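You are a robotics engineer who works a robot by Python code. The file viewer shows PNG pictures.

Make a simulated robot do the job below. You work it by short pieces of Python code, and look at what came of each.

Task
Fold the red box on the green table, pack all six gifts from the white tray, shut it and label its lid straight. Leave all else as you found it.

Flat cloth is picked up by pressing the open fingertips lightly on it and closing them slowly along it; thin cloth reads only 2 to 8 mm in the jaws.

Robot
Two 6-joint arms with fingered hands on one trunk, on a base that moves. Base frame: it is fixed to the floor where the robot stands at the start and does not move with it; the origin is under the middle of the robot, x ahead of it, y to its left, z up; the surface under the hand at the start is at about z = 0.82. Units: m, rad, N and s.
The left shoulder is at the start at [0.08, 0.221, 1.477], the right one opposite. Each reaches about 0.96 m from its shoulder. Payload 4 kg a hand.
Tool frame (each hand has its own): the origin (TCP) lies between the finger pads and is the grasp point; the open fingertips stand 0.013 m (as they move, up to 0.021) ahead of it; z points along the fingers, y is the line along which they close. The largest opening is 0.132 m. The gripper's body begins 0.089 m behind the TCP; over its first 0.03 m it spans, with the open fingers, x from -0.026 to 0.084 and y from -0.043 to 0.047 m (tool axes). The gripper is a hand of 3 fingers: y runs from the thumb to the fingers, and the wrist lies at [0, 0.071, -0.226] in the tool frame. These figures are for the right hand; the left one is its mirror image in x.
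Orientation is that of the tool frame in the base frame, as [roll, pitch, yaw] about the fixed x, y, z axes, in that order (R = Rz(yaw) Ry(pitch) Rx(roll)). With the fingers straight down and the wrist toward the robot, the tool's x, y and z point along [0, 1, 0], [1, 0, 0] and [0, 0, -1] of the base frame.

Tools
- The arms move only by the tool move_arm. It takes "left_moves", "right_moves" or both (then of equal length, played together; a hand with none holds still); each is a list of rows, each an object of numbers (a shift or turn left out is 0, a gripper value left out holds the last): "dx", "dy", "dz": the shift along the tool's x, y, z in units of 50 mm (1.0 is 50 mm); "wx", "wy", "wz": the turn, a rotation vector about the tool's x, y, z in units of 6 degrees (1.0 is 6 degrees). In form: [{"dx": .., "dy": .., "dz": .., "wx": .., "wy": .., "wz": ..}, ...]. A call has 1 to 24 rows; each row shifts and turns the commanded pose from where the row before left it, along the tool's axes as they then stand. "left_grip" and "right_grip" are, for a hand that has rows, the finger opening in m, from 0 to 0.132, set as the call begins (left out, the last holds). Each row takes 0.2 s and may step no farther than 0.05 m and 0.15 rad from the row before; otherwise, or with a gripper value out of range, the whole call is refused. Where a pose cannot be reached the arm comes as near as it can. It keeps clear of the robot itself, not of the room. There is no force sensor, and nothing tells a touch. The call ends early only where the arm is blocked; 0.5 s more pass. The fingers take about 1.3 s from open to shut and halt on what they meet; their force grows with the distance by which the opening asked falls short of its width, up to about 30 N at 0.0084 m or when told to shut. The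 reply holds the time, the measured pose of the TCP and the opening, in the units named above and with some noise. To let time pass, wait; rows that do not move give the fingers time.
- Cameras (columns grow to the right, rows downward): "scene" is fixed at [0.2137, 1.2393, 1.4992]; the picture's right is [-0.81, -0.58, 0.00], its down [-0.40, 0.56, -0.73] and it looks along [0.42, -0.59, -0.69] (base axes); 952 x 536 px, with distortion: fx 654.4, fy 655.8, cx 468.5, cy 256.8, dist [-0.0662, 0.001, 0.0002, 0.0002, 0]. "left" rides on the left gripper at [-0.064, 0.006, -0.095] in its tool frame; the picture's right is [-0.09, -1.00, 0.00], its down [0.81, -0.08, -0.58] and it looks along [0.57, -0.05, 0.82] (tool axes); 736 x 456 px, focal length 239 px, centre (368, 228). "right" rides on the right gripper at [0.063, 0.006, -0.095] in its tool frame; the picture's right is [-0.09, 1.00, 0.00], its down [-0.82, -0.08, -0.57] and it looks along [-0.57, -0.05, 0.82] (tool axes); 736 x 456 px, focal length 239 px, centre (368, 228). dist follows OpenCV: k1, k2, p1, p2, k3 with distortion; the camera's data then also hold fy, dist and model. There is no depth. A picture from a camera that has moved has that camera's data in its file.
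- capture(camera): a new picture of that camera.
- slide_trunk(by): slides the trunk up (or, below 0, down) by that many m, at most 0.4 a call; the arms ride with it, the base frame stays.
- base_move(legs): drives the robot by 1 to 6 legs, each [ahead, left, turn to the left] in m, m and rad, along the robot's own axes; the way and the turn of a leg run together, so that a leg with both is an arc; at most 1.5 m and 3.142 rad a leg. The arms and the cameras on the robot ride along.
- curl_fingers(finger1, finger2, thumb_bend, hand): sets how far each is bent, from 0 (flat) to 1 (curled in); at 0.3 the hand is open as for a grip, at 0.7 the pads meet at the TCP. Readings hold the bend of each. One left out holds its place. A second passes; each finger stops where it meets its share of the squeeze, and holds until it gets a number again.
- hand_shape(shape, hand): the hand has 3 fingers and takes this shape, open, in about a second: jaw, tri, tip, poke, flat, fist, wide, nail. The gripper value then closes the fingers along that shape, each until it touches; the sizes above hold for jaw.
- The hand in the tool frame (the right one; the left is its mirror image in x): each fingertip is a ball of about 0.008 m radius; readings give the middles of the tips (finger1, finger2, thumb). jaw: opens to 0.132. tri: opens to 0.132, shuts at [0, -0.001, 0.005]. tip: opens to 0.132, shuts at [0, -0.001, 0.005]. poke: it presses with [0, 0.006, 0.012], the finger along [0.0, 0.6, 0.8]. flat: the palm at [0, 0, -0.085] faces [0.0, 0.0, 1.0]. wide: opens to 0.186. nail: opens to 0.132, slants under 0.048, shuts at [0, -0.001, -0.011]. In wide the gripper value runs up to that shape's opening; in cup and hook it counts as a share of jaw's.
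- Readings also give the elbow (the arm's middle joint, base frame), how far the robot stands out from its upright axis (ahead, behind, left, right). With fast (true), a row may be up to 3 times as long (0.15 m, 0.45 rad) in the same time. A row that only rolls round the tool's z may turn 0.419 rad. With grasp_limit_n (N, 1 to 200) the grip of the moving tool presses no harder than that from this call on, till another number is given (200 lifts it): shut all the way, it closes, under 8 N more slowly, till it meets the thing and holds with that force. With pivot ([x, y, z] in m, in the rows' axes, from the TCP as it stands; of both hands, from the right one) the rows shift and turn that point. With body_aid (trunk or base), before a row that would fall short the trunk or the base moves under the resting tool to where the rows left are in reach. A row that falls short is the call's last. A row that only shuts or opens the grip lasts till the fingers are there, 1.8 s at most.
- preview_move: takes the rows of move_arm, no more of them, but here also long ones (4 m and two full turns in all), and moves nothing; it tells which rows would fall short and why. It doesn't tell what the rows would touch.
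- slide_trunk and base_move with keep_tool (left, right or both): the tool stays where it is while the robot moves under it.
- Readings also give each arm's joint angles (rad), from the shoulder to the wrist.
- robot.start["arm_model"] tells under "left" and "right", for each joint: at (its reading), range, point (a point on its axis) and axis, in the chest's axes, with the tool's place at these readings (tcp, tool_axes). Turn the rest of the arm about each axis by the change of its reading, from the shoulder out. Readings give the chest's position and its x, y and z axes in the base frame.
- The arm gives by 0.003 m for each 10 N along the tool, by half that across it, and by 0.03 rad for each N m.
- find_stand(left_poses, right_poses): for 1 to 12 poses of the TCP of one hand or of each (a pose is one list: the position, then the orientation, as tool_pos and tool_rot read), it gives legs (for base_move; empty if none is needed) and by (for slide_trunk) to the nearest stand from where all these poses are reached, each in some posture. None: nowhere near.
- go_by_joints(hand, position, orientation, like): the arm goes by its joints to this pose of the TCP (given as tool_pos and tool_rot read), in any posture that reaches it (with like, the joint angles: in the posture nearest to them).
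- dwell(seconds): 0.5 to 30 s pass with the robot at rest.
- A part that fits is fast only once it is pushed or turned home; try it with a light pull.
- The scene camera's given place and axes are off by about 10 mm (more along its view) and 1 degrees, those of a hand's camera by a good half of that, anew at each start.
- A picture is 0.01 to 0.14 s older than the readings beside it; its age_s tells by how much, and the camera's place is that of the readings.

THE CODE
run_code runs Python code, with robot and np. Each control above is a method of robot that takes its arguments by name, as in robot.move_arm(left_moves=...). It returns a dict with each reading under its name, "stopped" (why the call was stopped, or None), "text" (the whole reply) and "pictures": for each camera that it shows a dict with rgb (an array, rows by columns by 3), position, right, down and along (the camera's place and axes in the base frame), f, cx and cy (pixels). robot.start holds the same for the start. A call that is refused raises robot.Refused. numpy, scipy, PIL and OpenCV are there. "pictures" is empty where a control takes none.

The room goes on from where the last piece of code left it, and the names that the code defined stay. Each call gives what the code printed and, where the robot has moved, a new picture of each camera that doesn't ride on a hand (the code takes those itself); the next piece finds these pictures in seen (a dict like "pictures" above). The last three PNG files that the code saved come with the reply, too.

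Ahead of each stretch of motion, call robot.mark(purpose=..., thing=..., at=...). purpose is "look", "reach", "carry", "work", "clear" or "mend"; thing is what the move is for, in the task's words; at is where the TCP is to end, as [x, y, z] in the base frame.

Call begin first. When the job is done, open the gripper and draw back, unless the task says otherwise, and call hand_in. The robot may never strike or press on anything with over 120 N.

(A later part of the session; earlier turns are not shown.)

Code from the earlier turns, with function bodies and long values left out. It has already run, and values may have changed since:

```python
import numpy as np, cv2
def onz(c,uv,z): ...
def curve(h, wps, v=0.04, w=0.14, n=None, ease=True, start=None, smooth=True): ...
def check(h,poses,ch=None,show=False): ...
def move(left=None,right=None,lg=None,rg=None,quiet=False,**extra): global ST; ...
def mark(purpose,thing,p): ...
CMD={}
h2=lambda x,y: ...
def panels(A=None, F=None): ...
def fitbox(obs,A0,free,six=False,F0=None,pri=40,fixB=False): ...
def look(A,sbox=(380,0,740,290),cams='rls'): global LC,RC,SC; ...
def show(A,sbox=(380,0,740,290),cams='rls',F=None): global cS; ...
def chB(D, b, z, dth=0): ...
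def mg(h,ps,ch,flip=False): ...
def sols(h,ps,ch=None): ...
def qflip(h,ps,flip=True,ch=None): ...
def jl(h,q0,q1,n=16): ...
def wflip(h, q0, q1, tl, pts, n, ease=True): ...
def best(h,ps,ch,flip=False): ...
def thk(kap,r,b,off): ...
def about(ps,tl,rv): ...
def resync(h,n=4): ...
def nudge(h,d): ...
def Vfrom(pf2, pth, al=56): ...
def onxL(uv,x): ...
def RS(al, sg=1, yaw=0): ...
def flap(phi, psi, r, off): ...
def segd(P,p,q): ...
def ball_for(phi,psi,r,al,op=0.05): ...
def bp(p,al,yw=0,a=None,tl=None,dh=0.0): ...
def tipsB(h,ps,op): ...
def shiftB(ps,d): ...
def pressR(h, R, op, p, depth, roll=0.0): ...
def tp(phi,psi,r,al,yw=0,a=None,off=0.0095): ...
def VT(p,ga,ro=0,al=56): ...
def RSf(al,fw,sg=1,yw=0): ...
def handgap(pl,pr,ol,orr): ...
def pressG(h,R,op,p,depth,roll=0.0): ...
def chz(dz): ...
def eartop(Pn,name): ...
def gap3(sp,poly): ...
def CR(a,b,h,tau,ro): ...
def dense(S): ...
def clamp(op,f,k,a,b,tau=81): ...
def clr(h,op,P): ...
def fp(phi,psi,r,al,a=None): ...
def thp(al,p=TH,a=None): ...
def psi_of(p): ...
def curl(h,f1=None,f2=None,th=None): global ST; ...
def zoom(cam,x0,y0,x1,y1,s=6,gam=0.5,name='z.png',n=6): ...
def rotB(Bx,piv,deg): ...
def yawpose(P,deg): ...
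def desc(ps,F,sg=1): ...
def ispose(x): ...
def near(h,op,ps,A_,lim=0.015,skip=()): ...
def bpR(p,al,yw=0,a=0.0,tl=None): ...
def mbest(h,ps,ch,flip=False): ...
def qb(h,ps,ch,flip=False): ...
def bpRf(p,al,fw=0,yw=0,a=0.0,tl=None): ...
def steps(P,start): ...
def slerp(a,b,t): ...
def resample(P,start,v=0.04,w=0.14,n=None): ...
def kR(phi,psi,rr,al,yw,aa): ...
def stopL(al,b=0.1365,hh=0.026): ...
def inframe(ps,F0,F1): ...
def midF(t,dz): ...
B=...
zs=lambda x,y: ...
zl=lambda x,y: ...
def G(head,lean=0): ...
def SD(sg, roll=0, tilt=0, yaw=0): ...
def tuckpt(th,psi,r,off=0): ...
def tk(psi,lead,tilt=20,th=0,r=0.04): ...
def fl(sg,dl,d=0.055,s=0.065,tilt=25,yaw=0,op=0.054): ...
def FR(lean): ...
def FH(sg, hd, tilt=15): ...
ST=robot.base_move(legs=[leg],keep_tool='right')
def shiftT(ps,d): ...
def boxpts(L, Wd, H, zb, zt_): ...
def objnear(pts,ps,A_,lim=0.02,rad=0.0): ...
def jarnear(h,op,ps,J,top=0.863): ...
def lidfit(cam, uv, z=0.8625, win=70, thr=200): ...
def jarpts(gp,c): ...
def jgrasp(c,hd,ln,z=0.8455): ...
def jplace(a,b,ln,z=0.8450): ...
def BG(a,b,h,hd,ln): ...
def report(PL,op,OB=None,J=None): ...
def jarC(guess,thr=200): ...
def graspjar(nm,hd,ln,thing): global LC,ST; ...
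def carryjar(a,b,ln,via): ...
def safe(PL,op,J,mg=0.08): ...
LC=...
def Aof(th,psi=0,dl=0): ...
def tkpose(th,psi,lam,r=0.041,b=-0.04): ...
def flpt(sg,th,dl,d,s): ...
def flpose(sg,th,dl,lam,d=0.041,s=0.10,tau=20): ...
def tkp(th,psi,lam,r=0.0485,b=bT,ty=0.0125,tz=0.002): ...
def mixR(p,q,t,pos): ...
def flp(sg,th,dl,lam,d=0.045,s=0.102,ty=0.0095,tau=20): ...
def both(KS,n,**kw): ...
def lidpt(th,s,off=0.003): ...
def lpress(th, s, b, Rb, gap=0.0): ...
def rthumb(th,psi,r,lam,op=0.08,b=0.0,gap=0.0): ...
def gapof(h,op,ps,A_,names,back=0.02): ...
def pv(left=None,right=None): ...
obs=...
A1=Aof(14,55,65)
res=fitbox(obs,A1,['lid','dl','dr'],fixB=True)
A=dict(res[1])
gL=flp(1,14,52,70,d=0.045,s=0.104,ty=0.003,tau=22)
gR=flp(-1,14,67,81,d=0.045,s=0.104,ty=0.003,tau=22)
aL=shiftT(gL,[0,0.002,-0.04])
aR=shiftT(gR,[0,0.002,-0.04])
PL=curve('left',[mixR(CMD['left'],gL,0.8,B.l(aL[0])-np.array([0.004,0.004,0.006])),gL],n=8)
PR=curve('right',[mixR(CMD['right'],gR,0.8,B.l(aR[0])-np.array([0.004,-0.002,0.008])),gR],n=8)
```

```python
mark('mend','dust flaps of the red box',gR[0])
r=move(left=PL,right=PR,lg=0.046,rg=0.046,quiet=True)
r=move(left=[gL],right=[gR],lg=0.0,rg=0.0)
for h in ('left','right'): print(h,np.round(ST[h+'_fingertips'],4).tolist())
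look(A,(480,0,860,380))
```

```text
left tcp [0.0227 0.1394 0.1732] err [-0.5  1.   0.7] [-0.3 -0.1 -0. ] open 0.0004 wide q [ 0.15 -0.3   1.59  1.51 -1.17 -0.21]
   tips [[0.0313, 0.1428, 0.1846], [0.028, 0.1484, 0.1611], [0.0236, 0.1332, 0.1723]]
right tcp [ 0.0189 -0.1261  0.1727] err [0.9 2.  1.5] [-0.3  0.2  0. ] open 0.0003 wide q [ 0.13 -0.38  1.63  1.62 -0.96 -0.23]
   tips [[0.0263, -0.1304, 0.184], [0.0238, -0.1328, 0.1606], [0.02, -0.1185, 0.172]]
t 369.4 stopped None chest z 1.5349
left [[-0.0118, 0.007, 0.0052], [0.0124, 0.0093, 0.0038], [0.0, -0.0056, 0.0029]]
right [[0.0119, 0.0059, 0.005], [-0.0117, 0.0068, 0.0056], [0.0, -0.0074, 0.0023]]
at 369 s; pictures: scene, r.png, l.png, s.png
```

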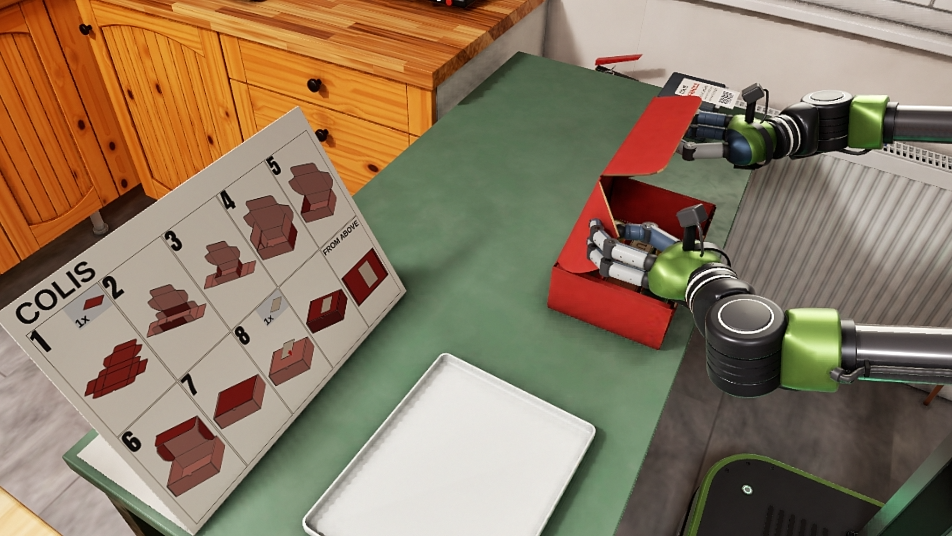

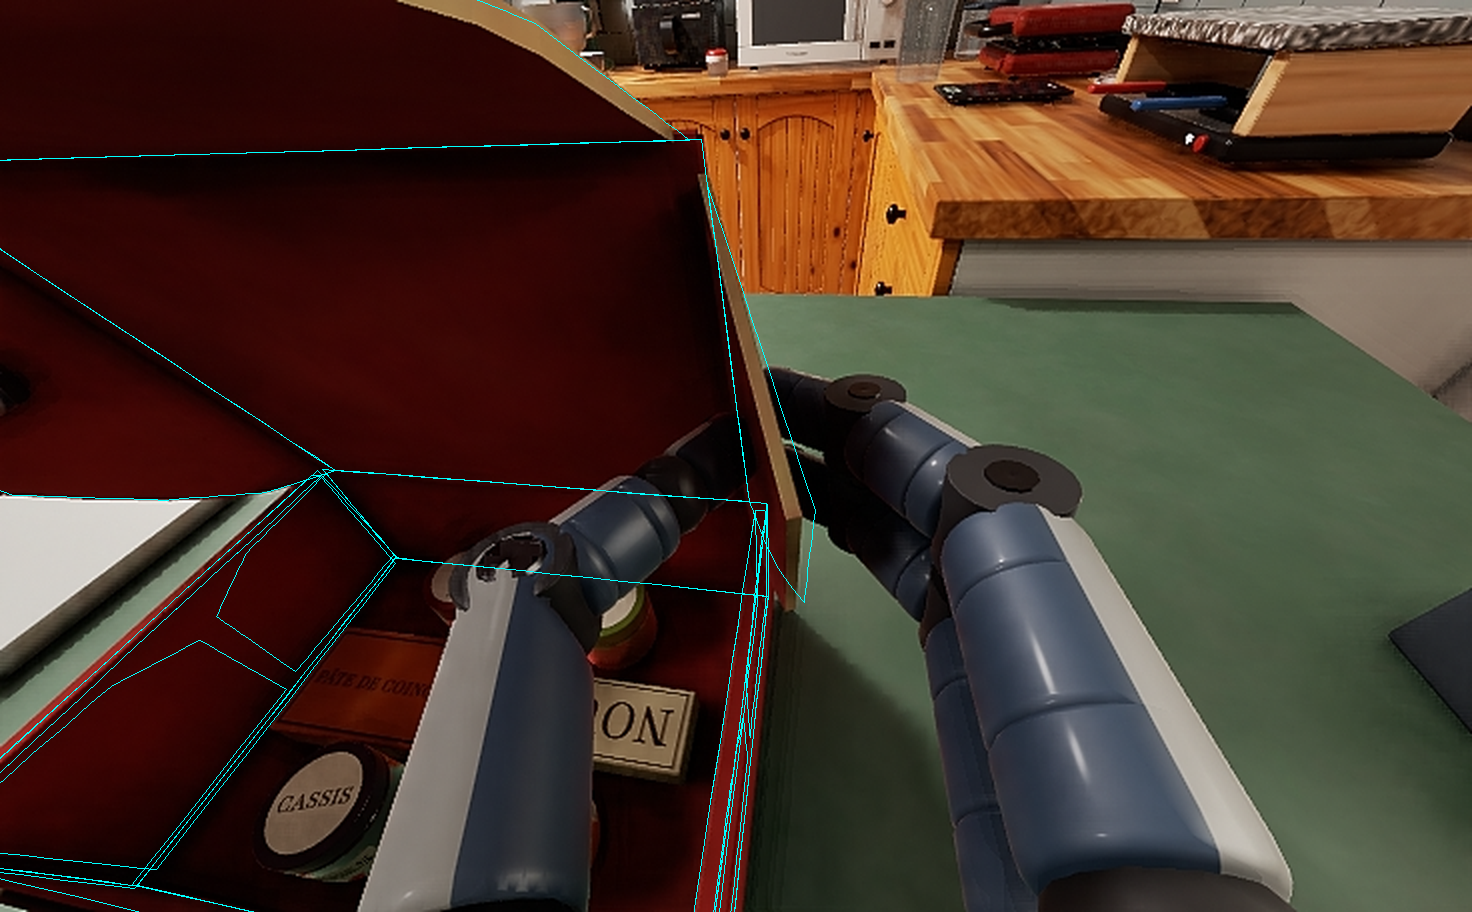

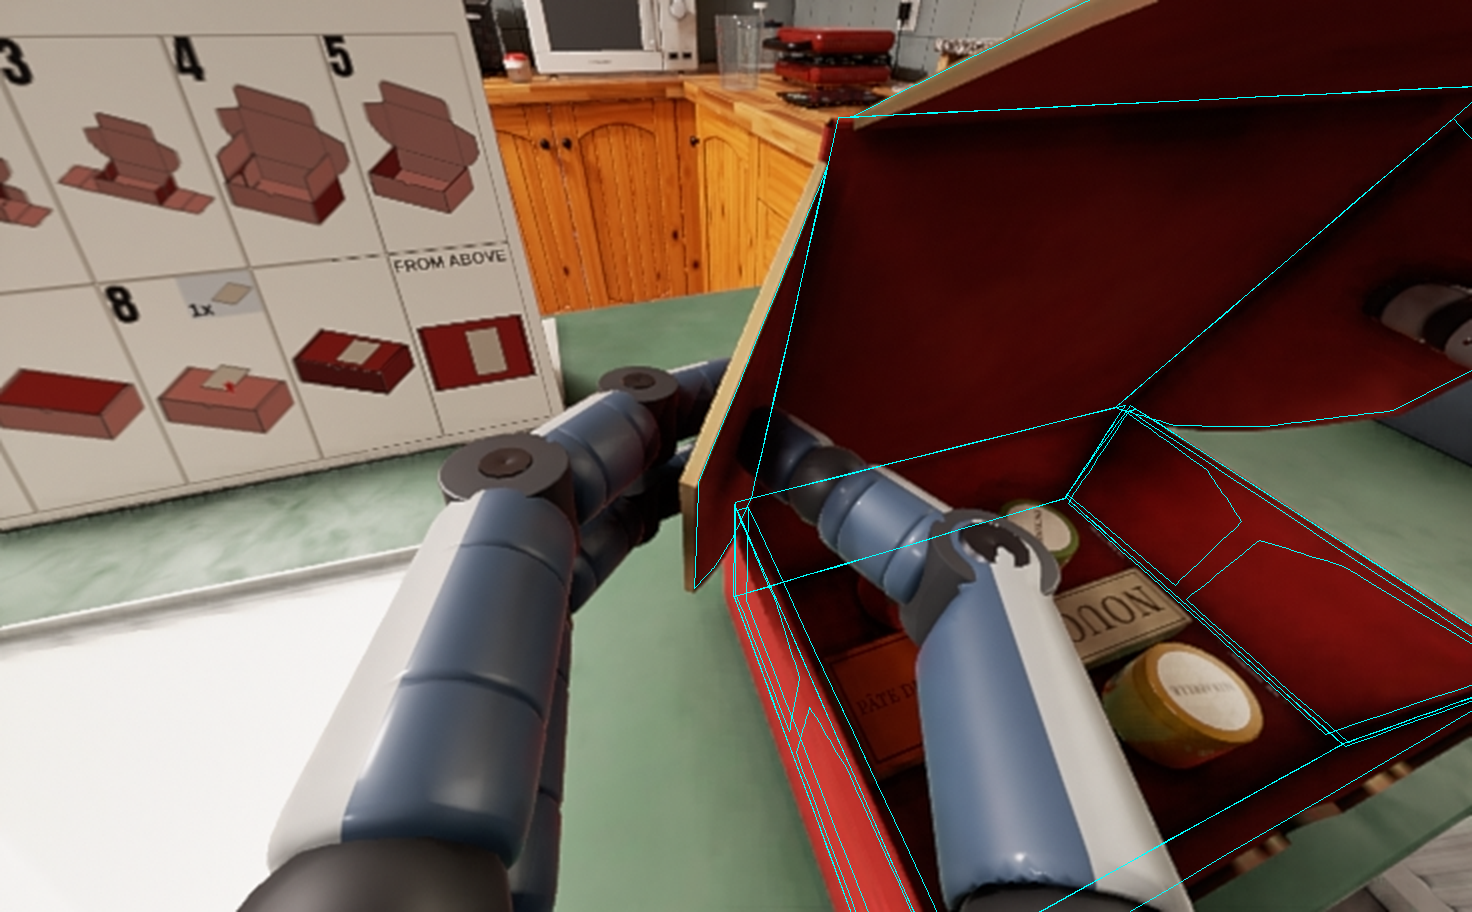

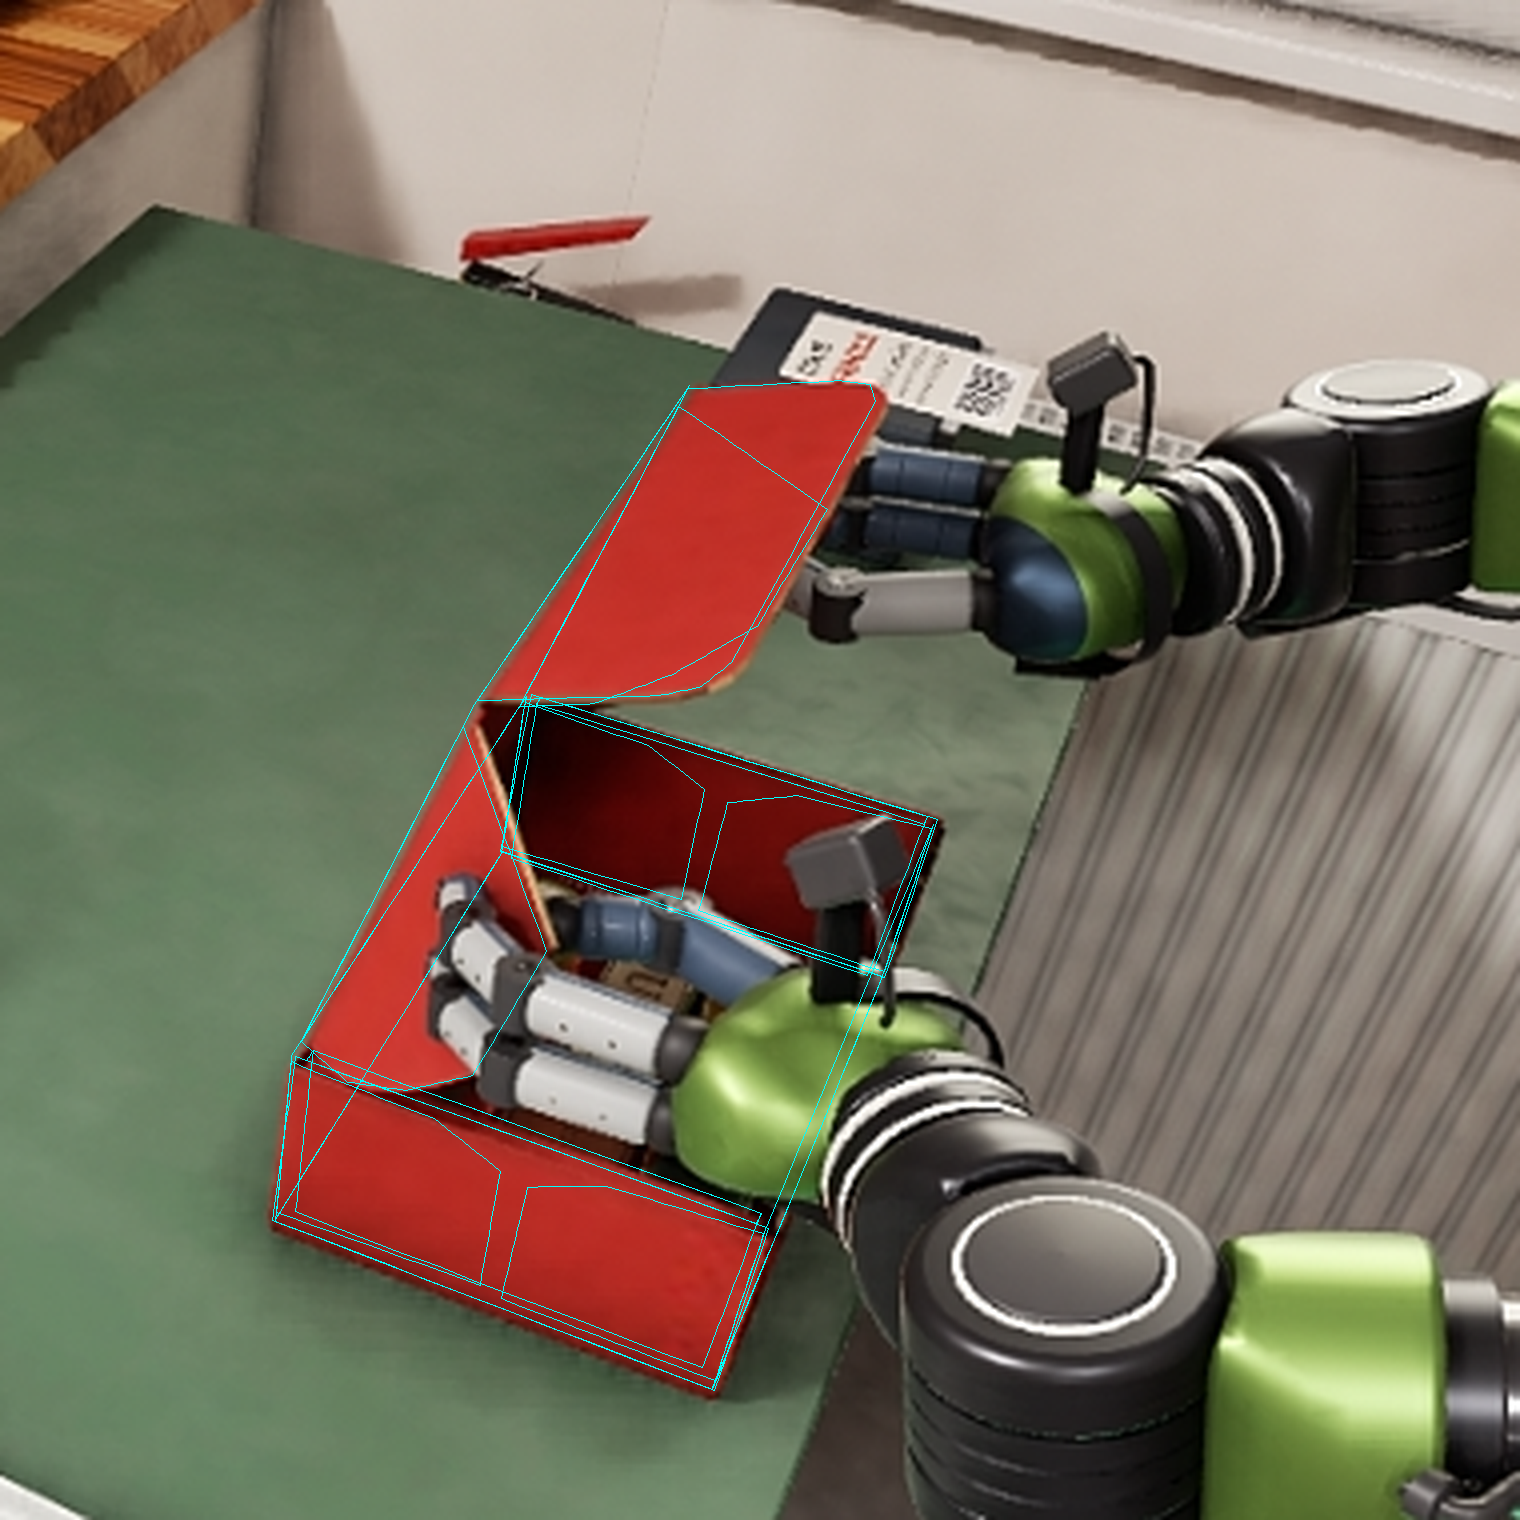

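```python
def f2(sg,th,dl,lam,tau=22,d=0.044): return flp(sg,th,dl,lam,d=d,s=0.104,ty=0.001,tau=tau)
PL=curve('left',[f2(1,12,70,79),f2(1,12,86,87),f2(1,14,98,91)],n=7); PR=curve('right',[f2(-1,12,78,85),f2(-1,12,88,88),f2(-1,14,98,91)],n=7)
print(np.round(B.l(PL[-1][0]),4),np.round(B.l(PR[-1][0]),4),pv(left=PL,right=PR))
mark('mend','dust flaps of the red box',PR[-1][0])
r=move(left=PL,right=PR)
for h in ('left','right'): print(h,np.round(ST[h+'_fingertips'],4).tolist())
look(Aof(14,56,93),(480,0,860,380))
```

```text
[0.0164 0.1064 0.1708] [ 0.0164 -0.1064  0.1708] ['every row is in reach']
left tcp [0.0148 0.1103 0.1701] err [-1.6  4.  -0.7] [-0.7 -0.3  0.4] open 0.0006 wide q [-0.32 -0.38  1.61  2.14 -0.44 -0.55]
   tips [[0.0215, 0.1188, 0.1811], [0.0157, 0.1188, 0.1579], [0.0178, 0.1048, 0.1698]]
right tcp [ 0.0148 -0.1068  0.1711] err [-1.6 -0.5  0.3] [ 0.3  0.4 -0.4] open 0.0012 wide q [-0.14 -0.42  1.65  1.92 -0.56 -0.37]
   tips [[0.0212, -0.1146, 0.1823], [0.0185, -0.1136, 0.1586], [0.0173, -0.0995, 0.1708]]
t 371.3 stopped None chest z 1.5345
left [[-0.012, 0.0081, 0.0053], [0.0118, 0.0086, 0.0027], [0.0, -0.0056, 0.0029]]
right [[0.0121, 0.0075, 0.0049], [-0.0117, 0.0068, 0.0056], [0.0, -0.0074, 0.0023]]
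at 371 s; pictures: scene, r.png, l.png, s.png
```

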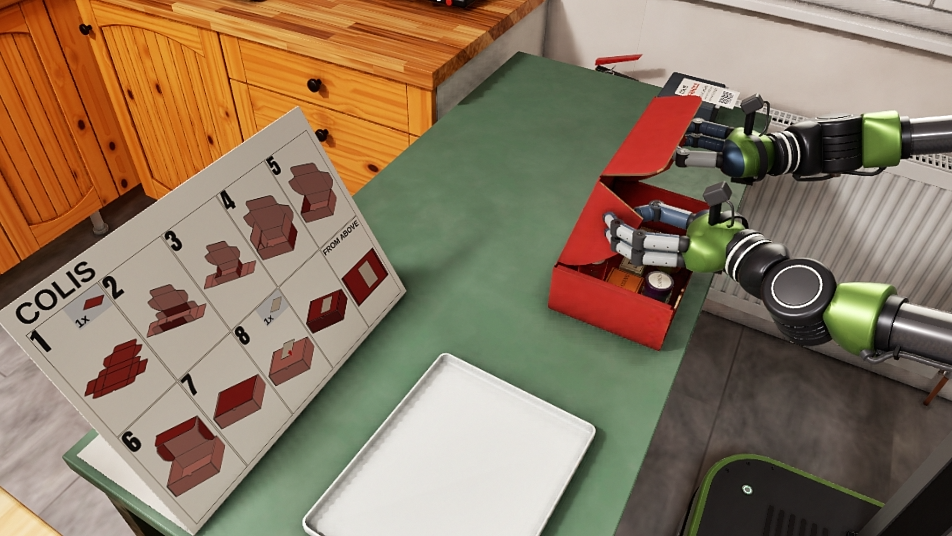

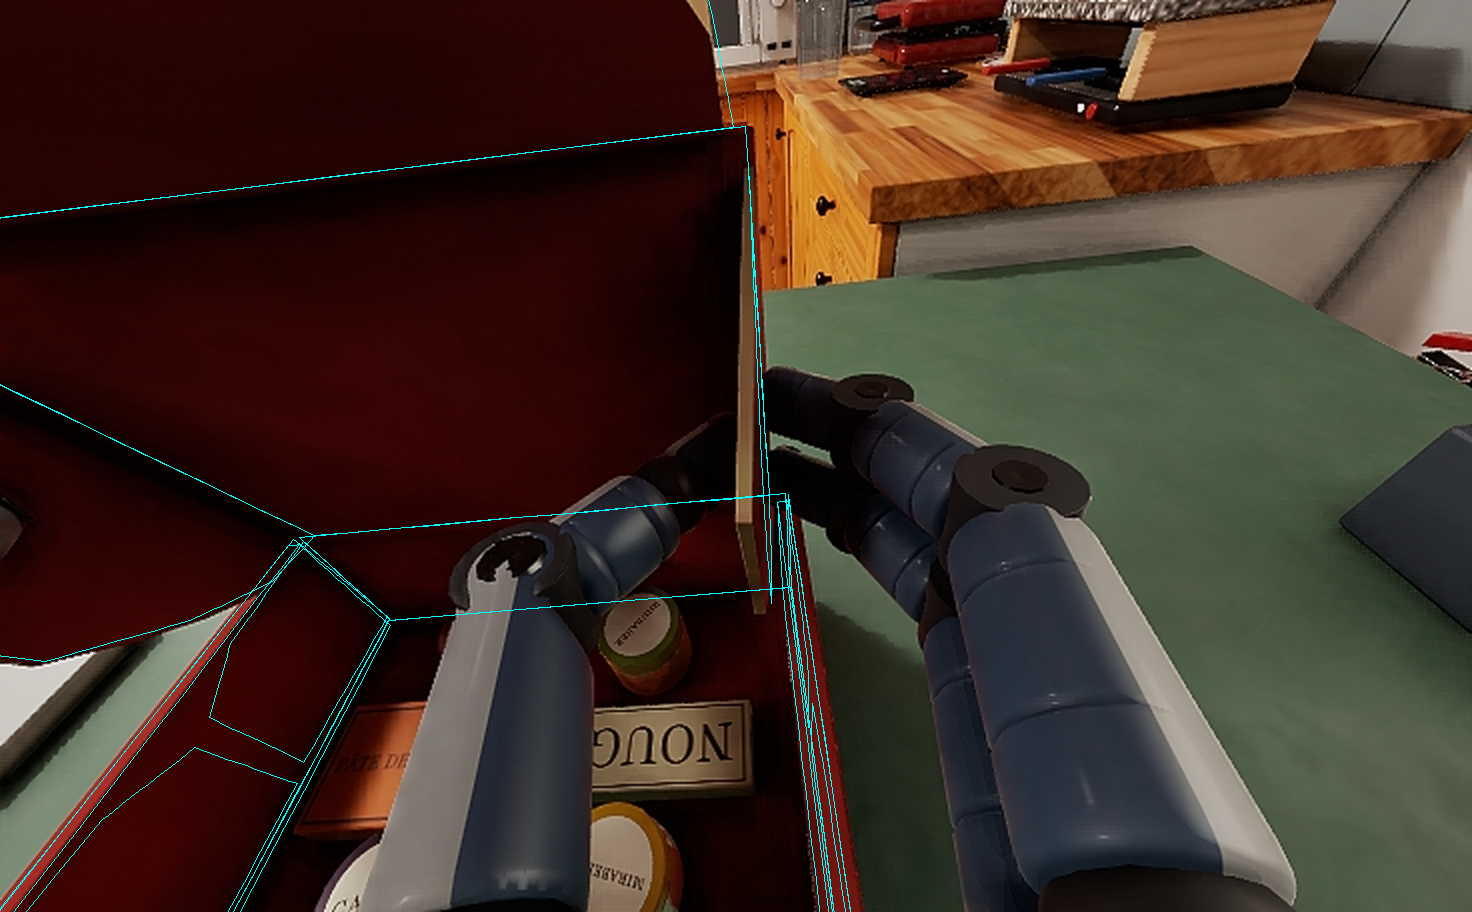

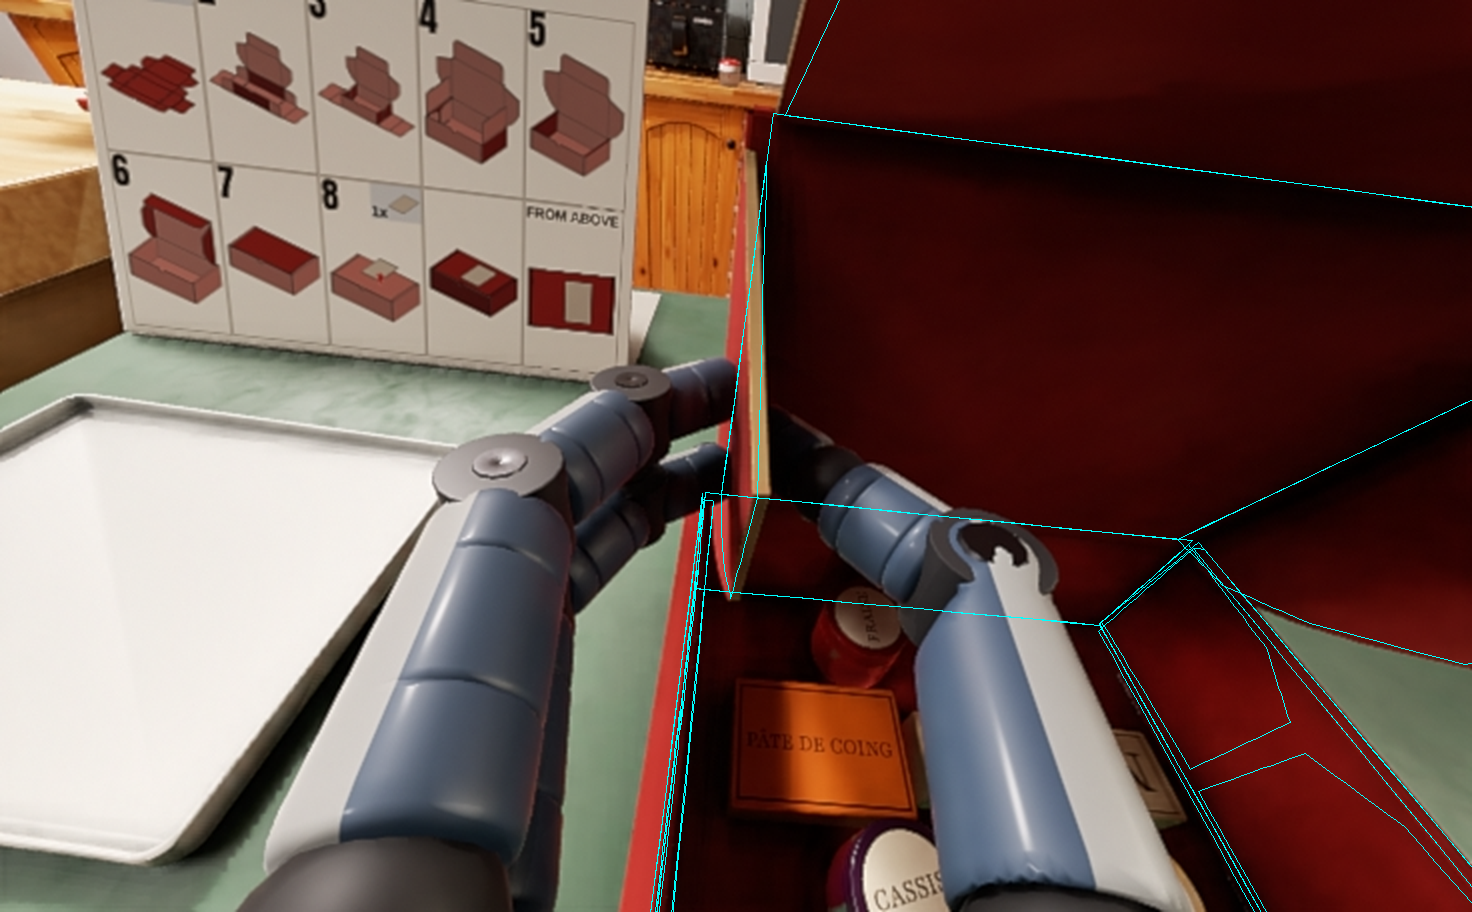

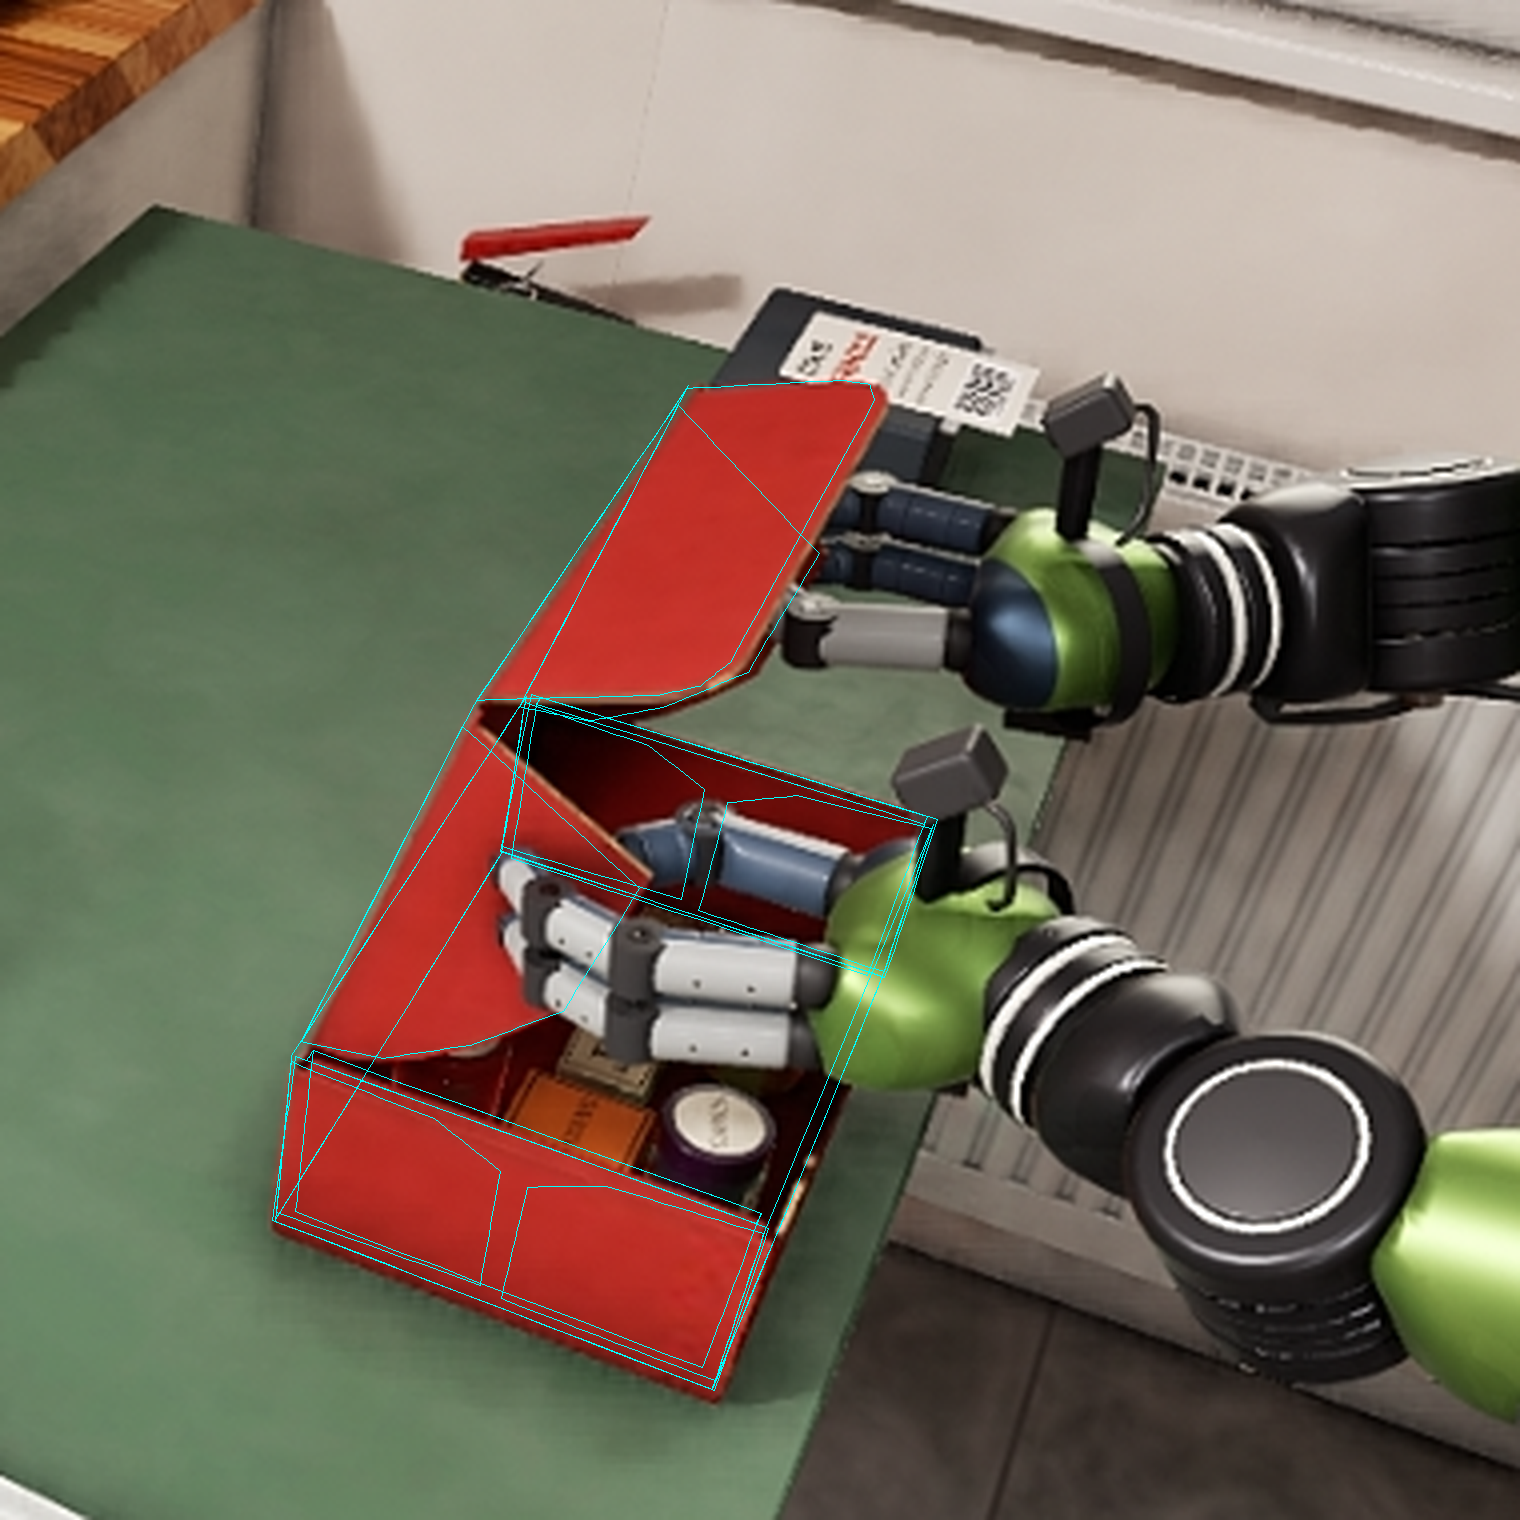

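```python
KS=[(22,96,91,24),(31,95,91,29),(39,93,91,35),(44,88.5,90,39)]
PL=curve('left',[shiftB(f2(1,*k),[-0.0005,0.001,0]) for k in KS],n=10); PR=curve('right',[shiftB(f2(-1,*k),[-0.0005,0.001,0]) for k in KS],n=10)
print(np.round(B.l(PL[-1][0]),4),np.round(B.l(PR[-1][0]),4),pv(left=PL,right=PR))
print(near('left',0.004,PL[-1],Aof(44,56,89),0.03,skip=('dl',)),near('left',0.04,PL[-1],Aof(44,56,89),0.03))
check('left',PL);check('right',PR)
mark('mend','lid and dust flaps of the red box',PR[-1][0])
r=move(left=PL,right=PR)
look(Aof(44,56,89),(480,0,860,380))
```

```text
[-0.0206  0.1147  0.1247] [-0.0206 -0.1127  0.1247] ['every row is in reach']
['front:f2@86 28', 'efl:f2@86 28', 'lid:f1@0 27', 'tuck:cam 22', 'sl:f2@15 23', 'tl:f2@7 20', 'il:f2@0 24'] ['front:th@86 29', 'tuck:cam 22', 'dl:f2@0 17', 'sl:f2@0 28', 'tl:f2@0 27']
left 10 rows; margins [0.74 0.65 0.56 0.48 0.4  0.34 0.29 0.25 0.26 0.28] max dq 0.11 end q [-0.32 -0.32  1.23  2.59 -0.81 -1.19]
right 10 rows; margins [0.74 0.74 0.73 0.66 0.6  0.53 0.49 0.45 0.46 0.47] max dq 0.10 end q [-0.13 -0.34  1.25  2.39 -0.89 -1.05]
left tcp [-0.0235  0.1153  0.1266] err [-2.9  0.7  1.9] [-0.6 -1.1  0.1] open 0.0006 wide q [-0.33 -0.3   1.21  2.62 -0.84 -1.23]
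   tips [[-0.021, 0.1224, 0.1386], [-0.018, 0.1234, 0.115], [-0.02, 0.1085, 0.1272]]
right tcp [-0.0234 -0.1121  0.1306] err [-2.8  0.5  5.9] [ 0.2 -0.7  0.1] open 0.0004 wide q [-0.12 -0.34  1.25  2.39 -0.92 -1.06]
   tips [[-0.0216, -0.1187, 0.1433], [-0.0163, -0.1194, 0.1191], [-0.0204, -0.1044, 0.1306]]
t 373.7 stopped None chest z 1.5342
at 374 s; pictures: scene, r.png, l.png, s.png
```

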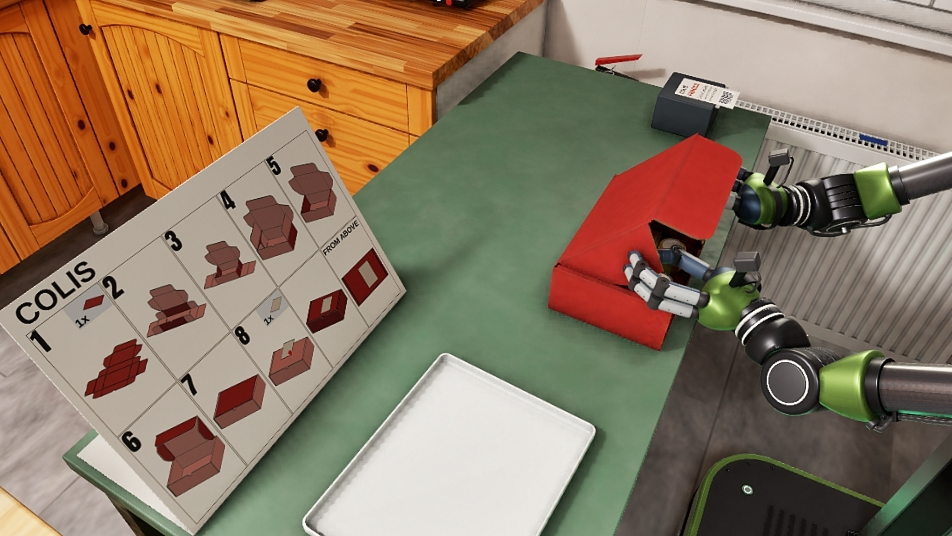

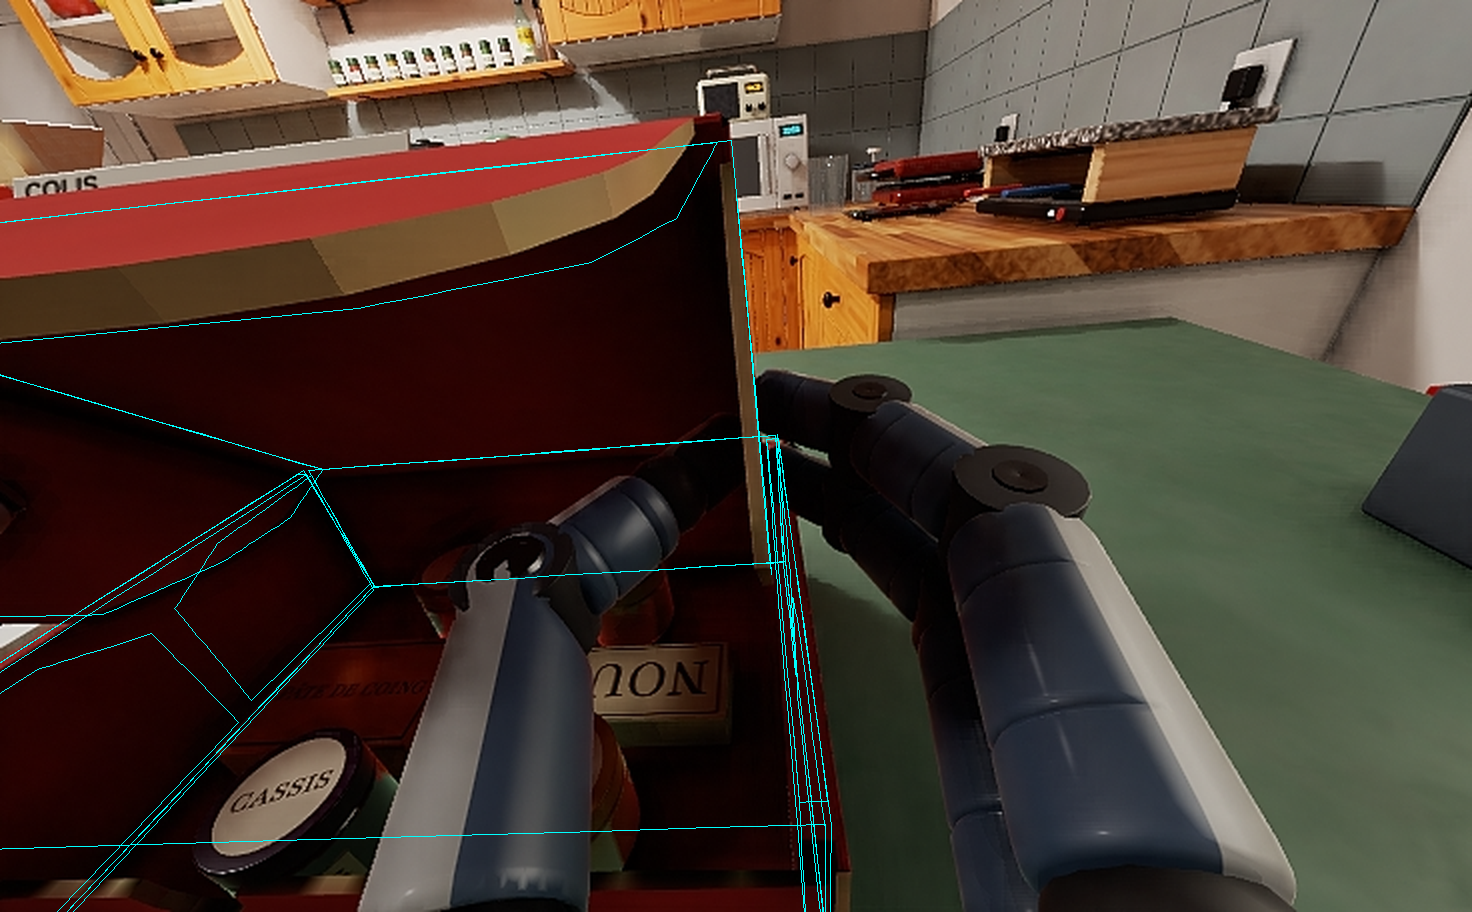

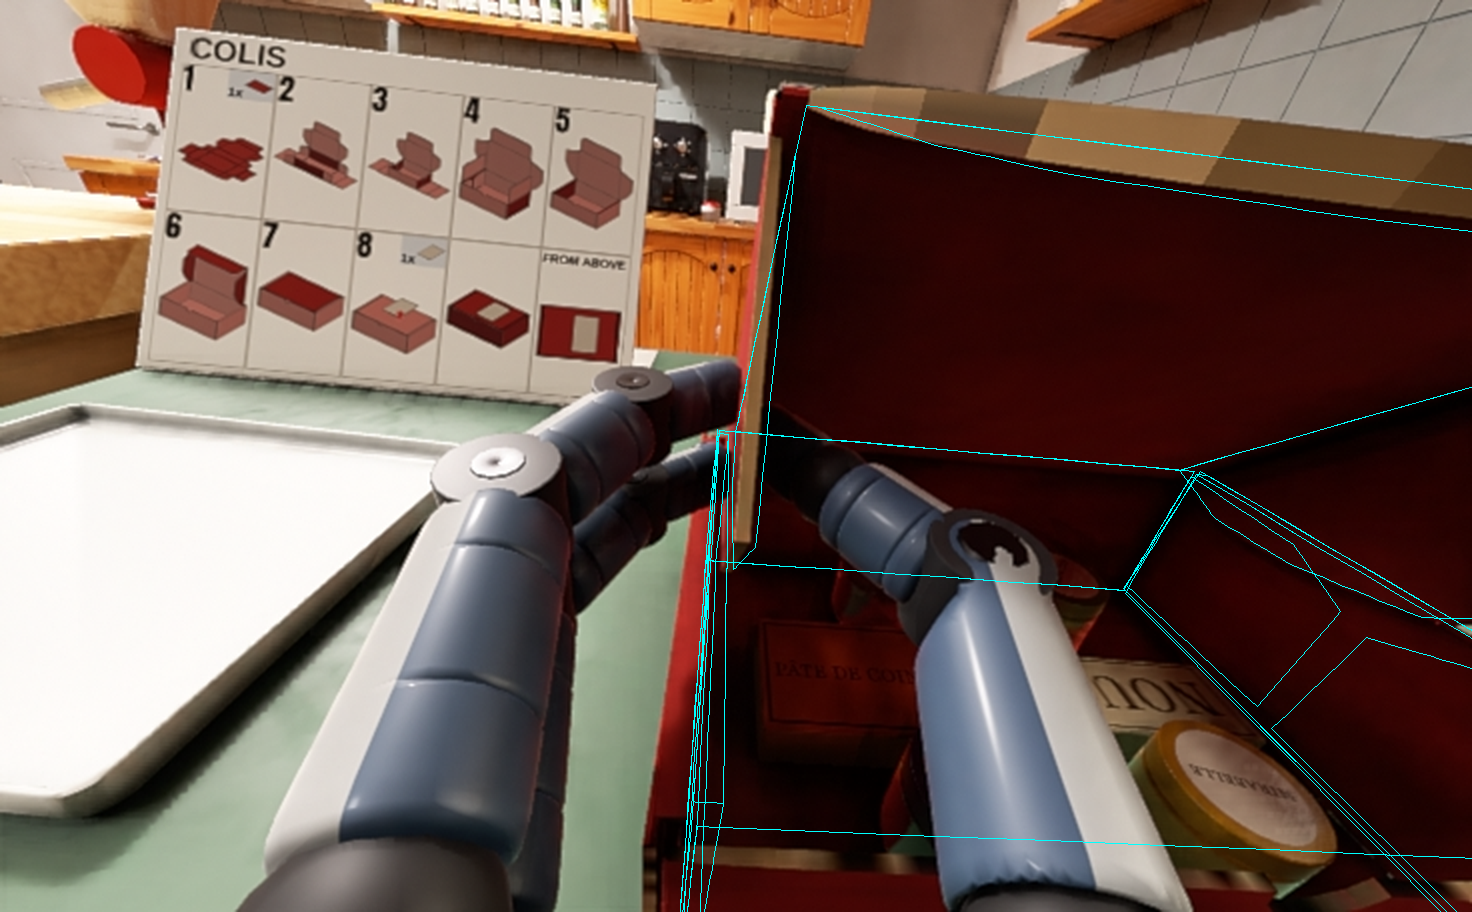

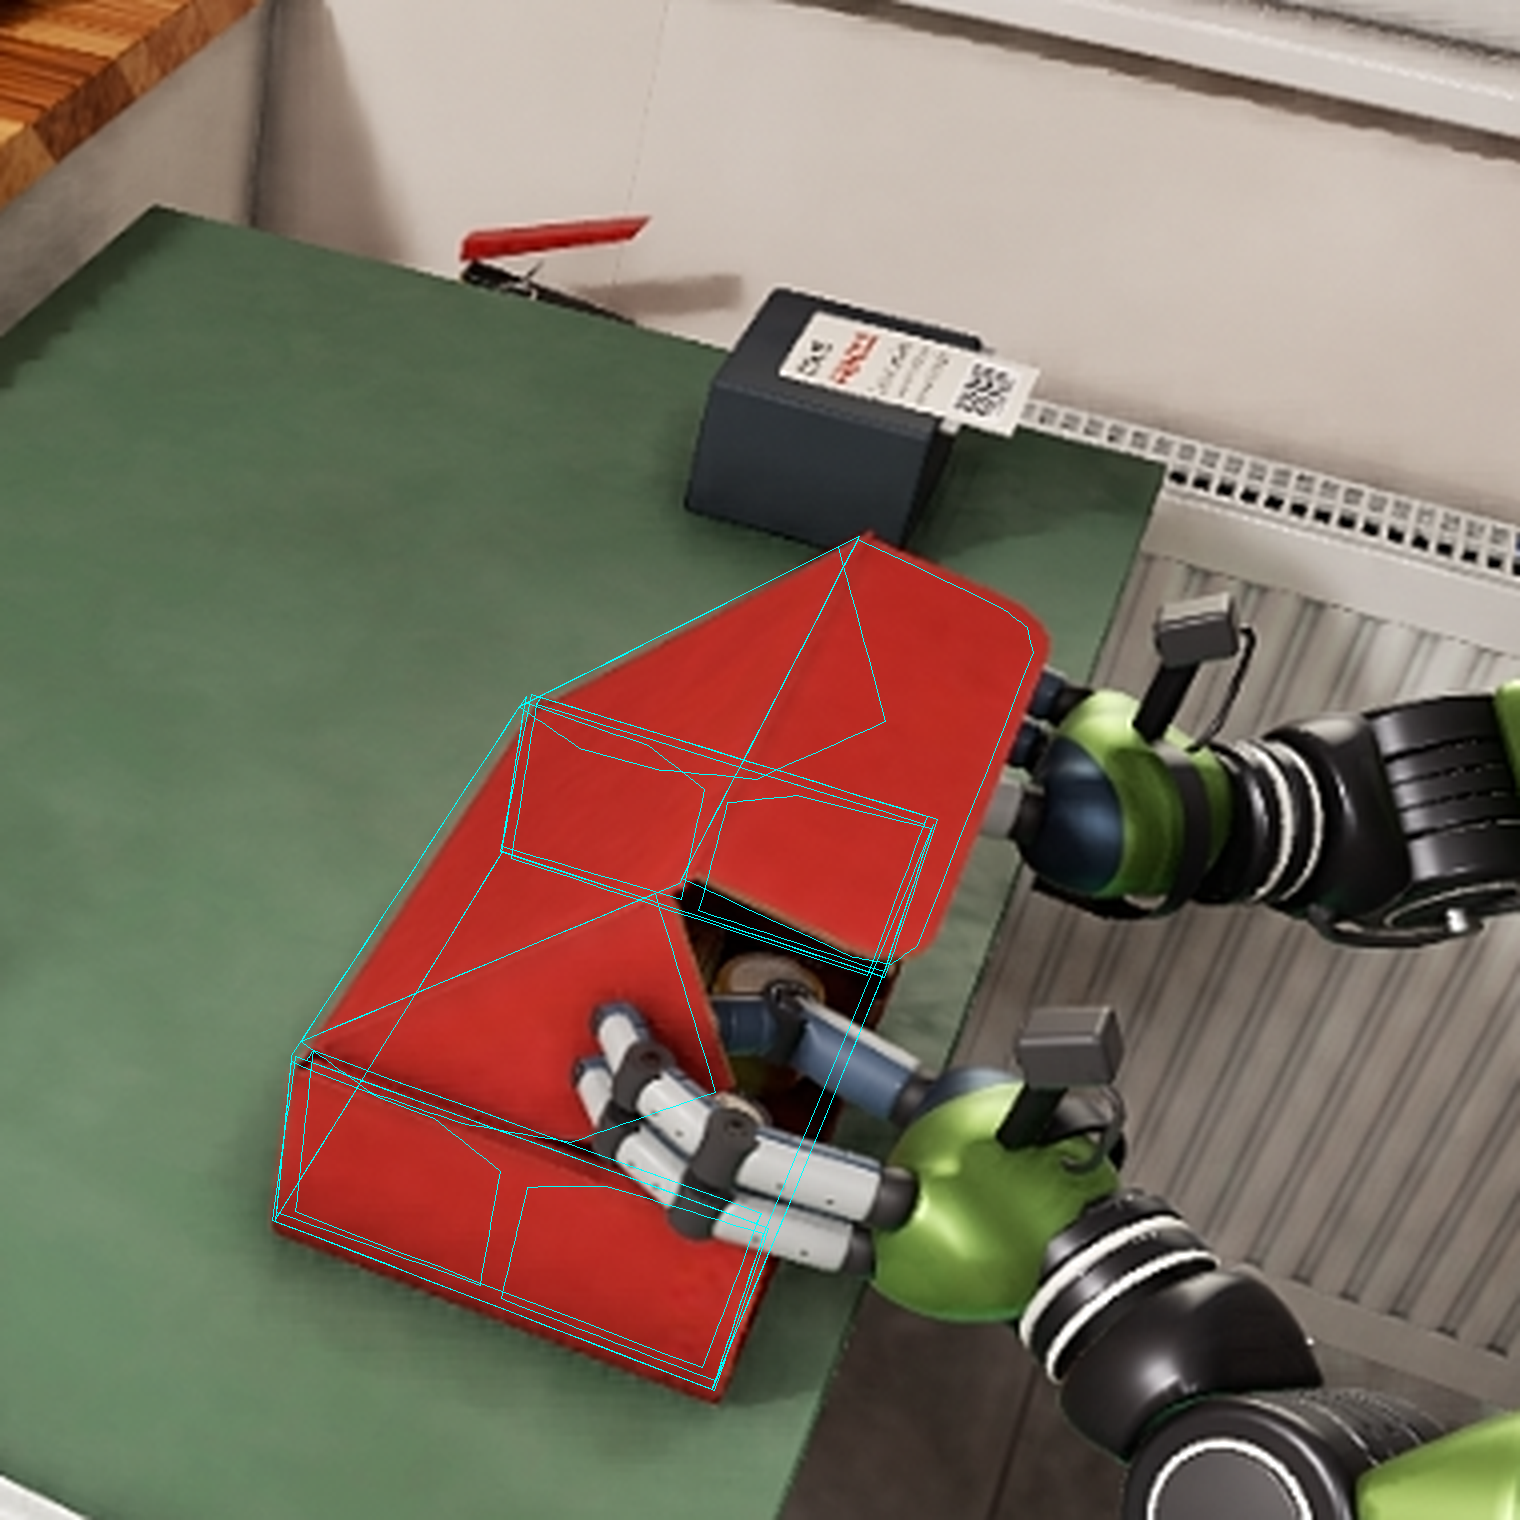

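```python
for (p,q) in [((713,1392),(718,1402)),((268,1224),(272,1233))]:
    print(np.round(B.l(onz(SC,cS(*p),0.8212)),4),np.round(B.l(onz(SC,cS(*q),0.8212)),4))
# front wall top edge in the hand cameras
for nm,cam,pts in [('R',RC,[(60,882),(600,873),(780,872),(848,872)]),('L',LC,[(645,845),(720,847),(1050,862),(1460,878)])]:
    for uv in pts: print(nm,np.round(B.l(onz(cam,h2(*uv),0.8212+0.079)),4))
zoom('right',250,380,480,456,s=6,name='zr.png'); zoom('left',300,380,530,456,s=6,name='zl.png')
```

```text
[-0.0815  0.122   0.    ] [-0.0843  0.1254  0.    ]
[0.083  0.1237 0.    ] [0.08  0.127 0.   ]
R [-0.0868  0.0303  0.079 ]
R [-0.0875 -0.0794  0.079 ]
R [-0.088  -0.1125  0.079 ]
R [-0.0882 -0.1246  0.079 ]
L [-0.0839  0.1303  0.079 ]
L [-0.0838  0.1172  0.079 ]
L [-0.0842  0.0568  0.079 ]
L [-0.0842 -0.0251  0.079 ]
at 374 s; pictures: zr.png, zl.png
```

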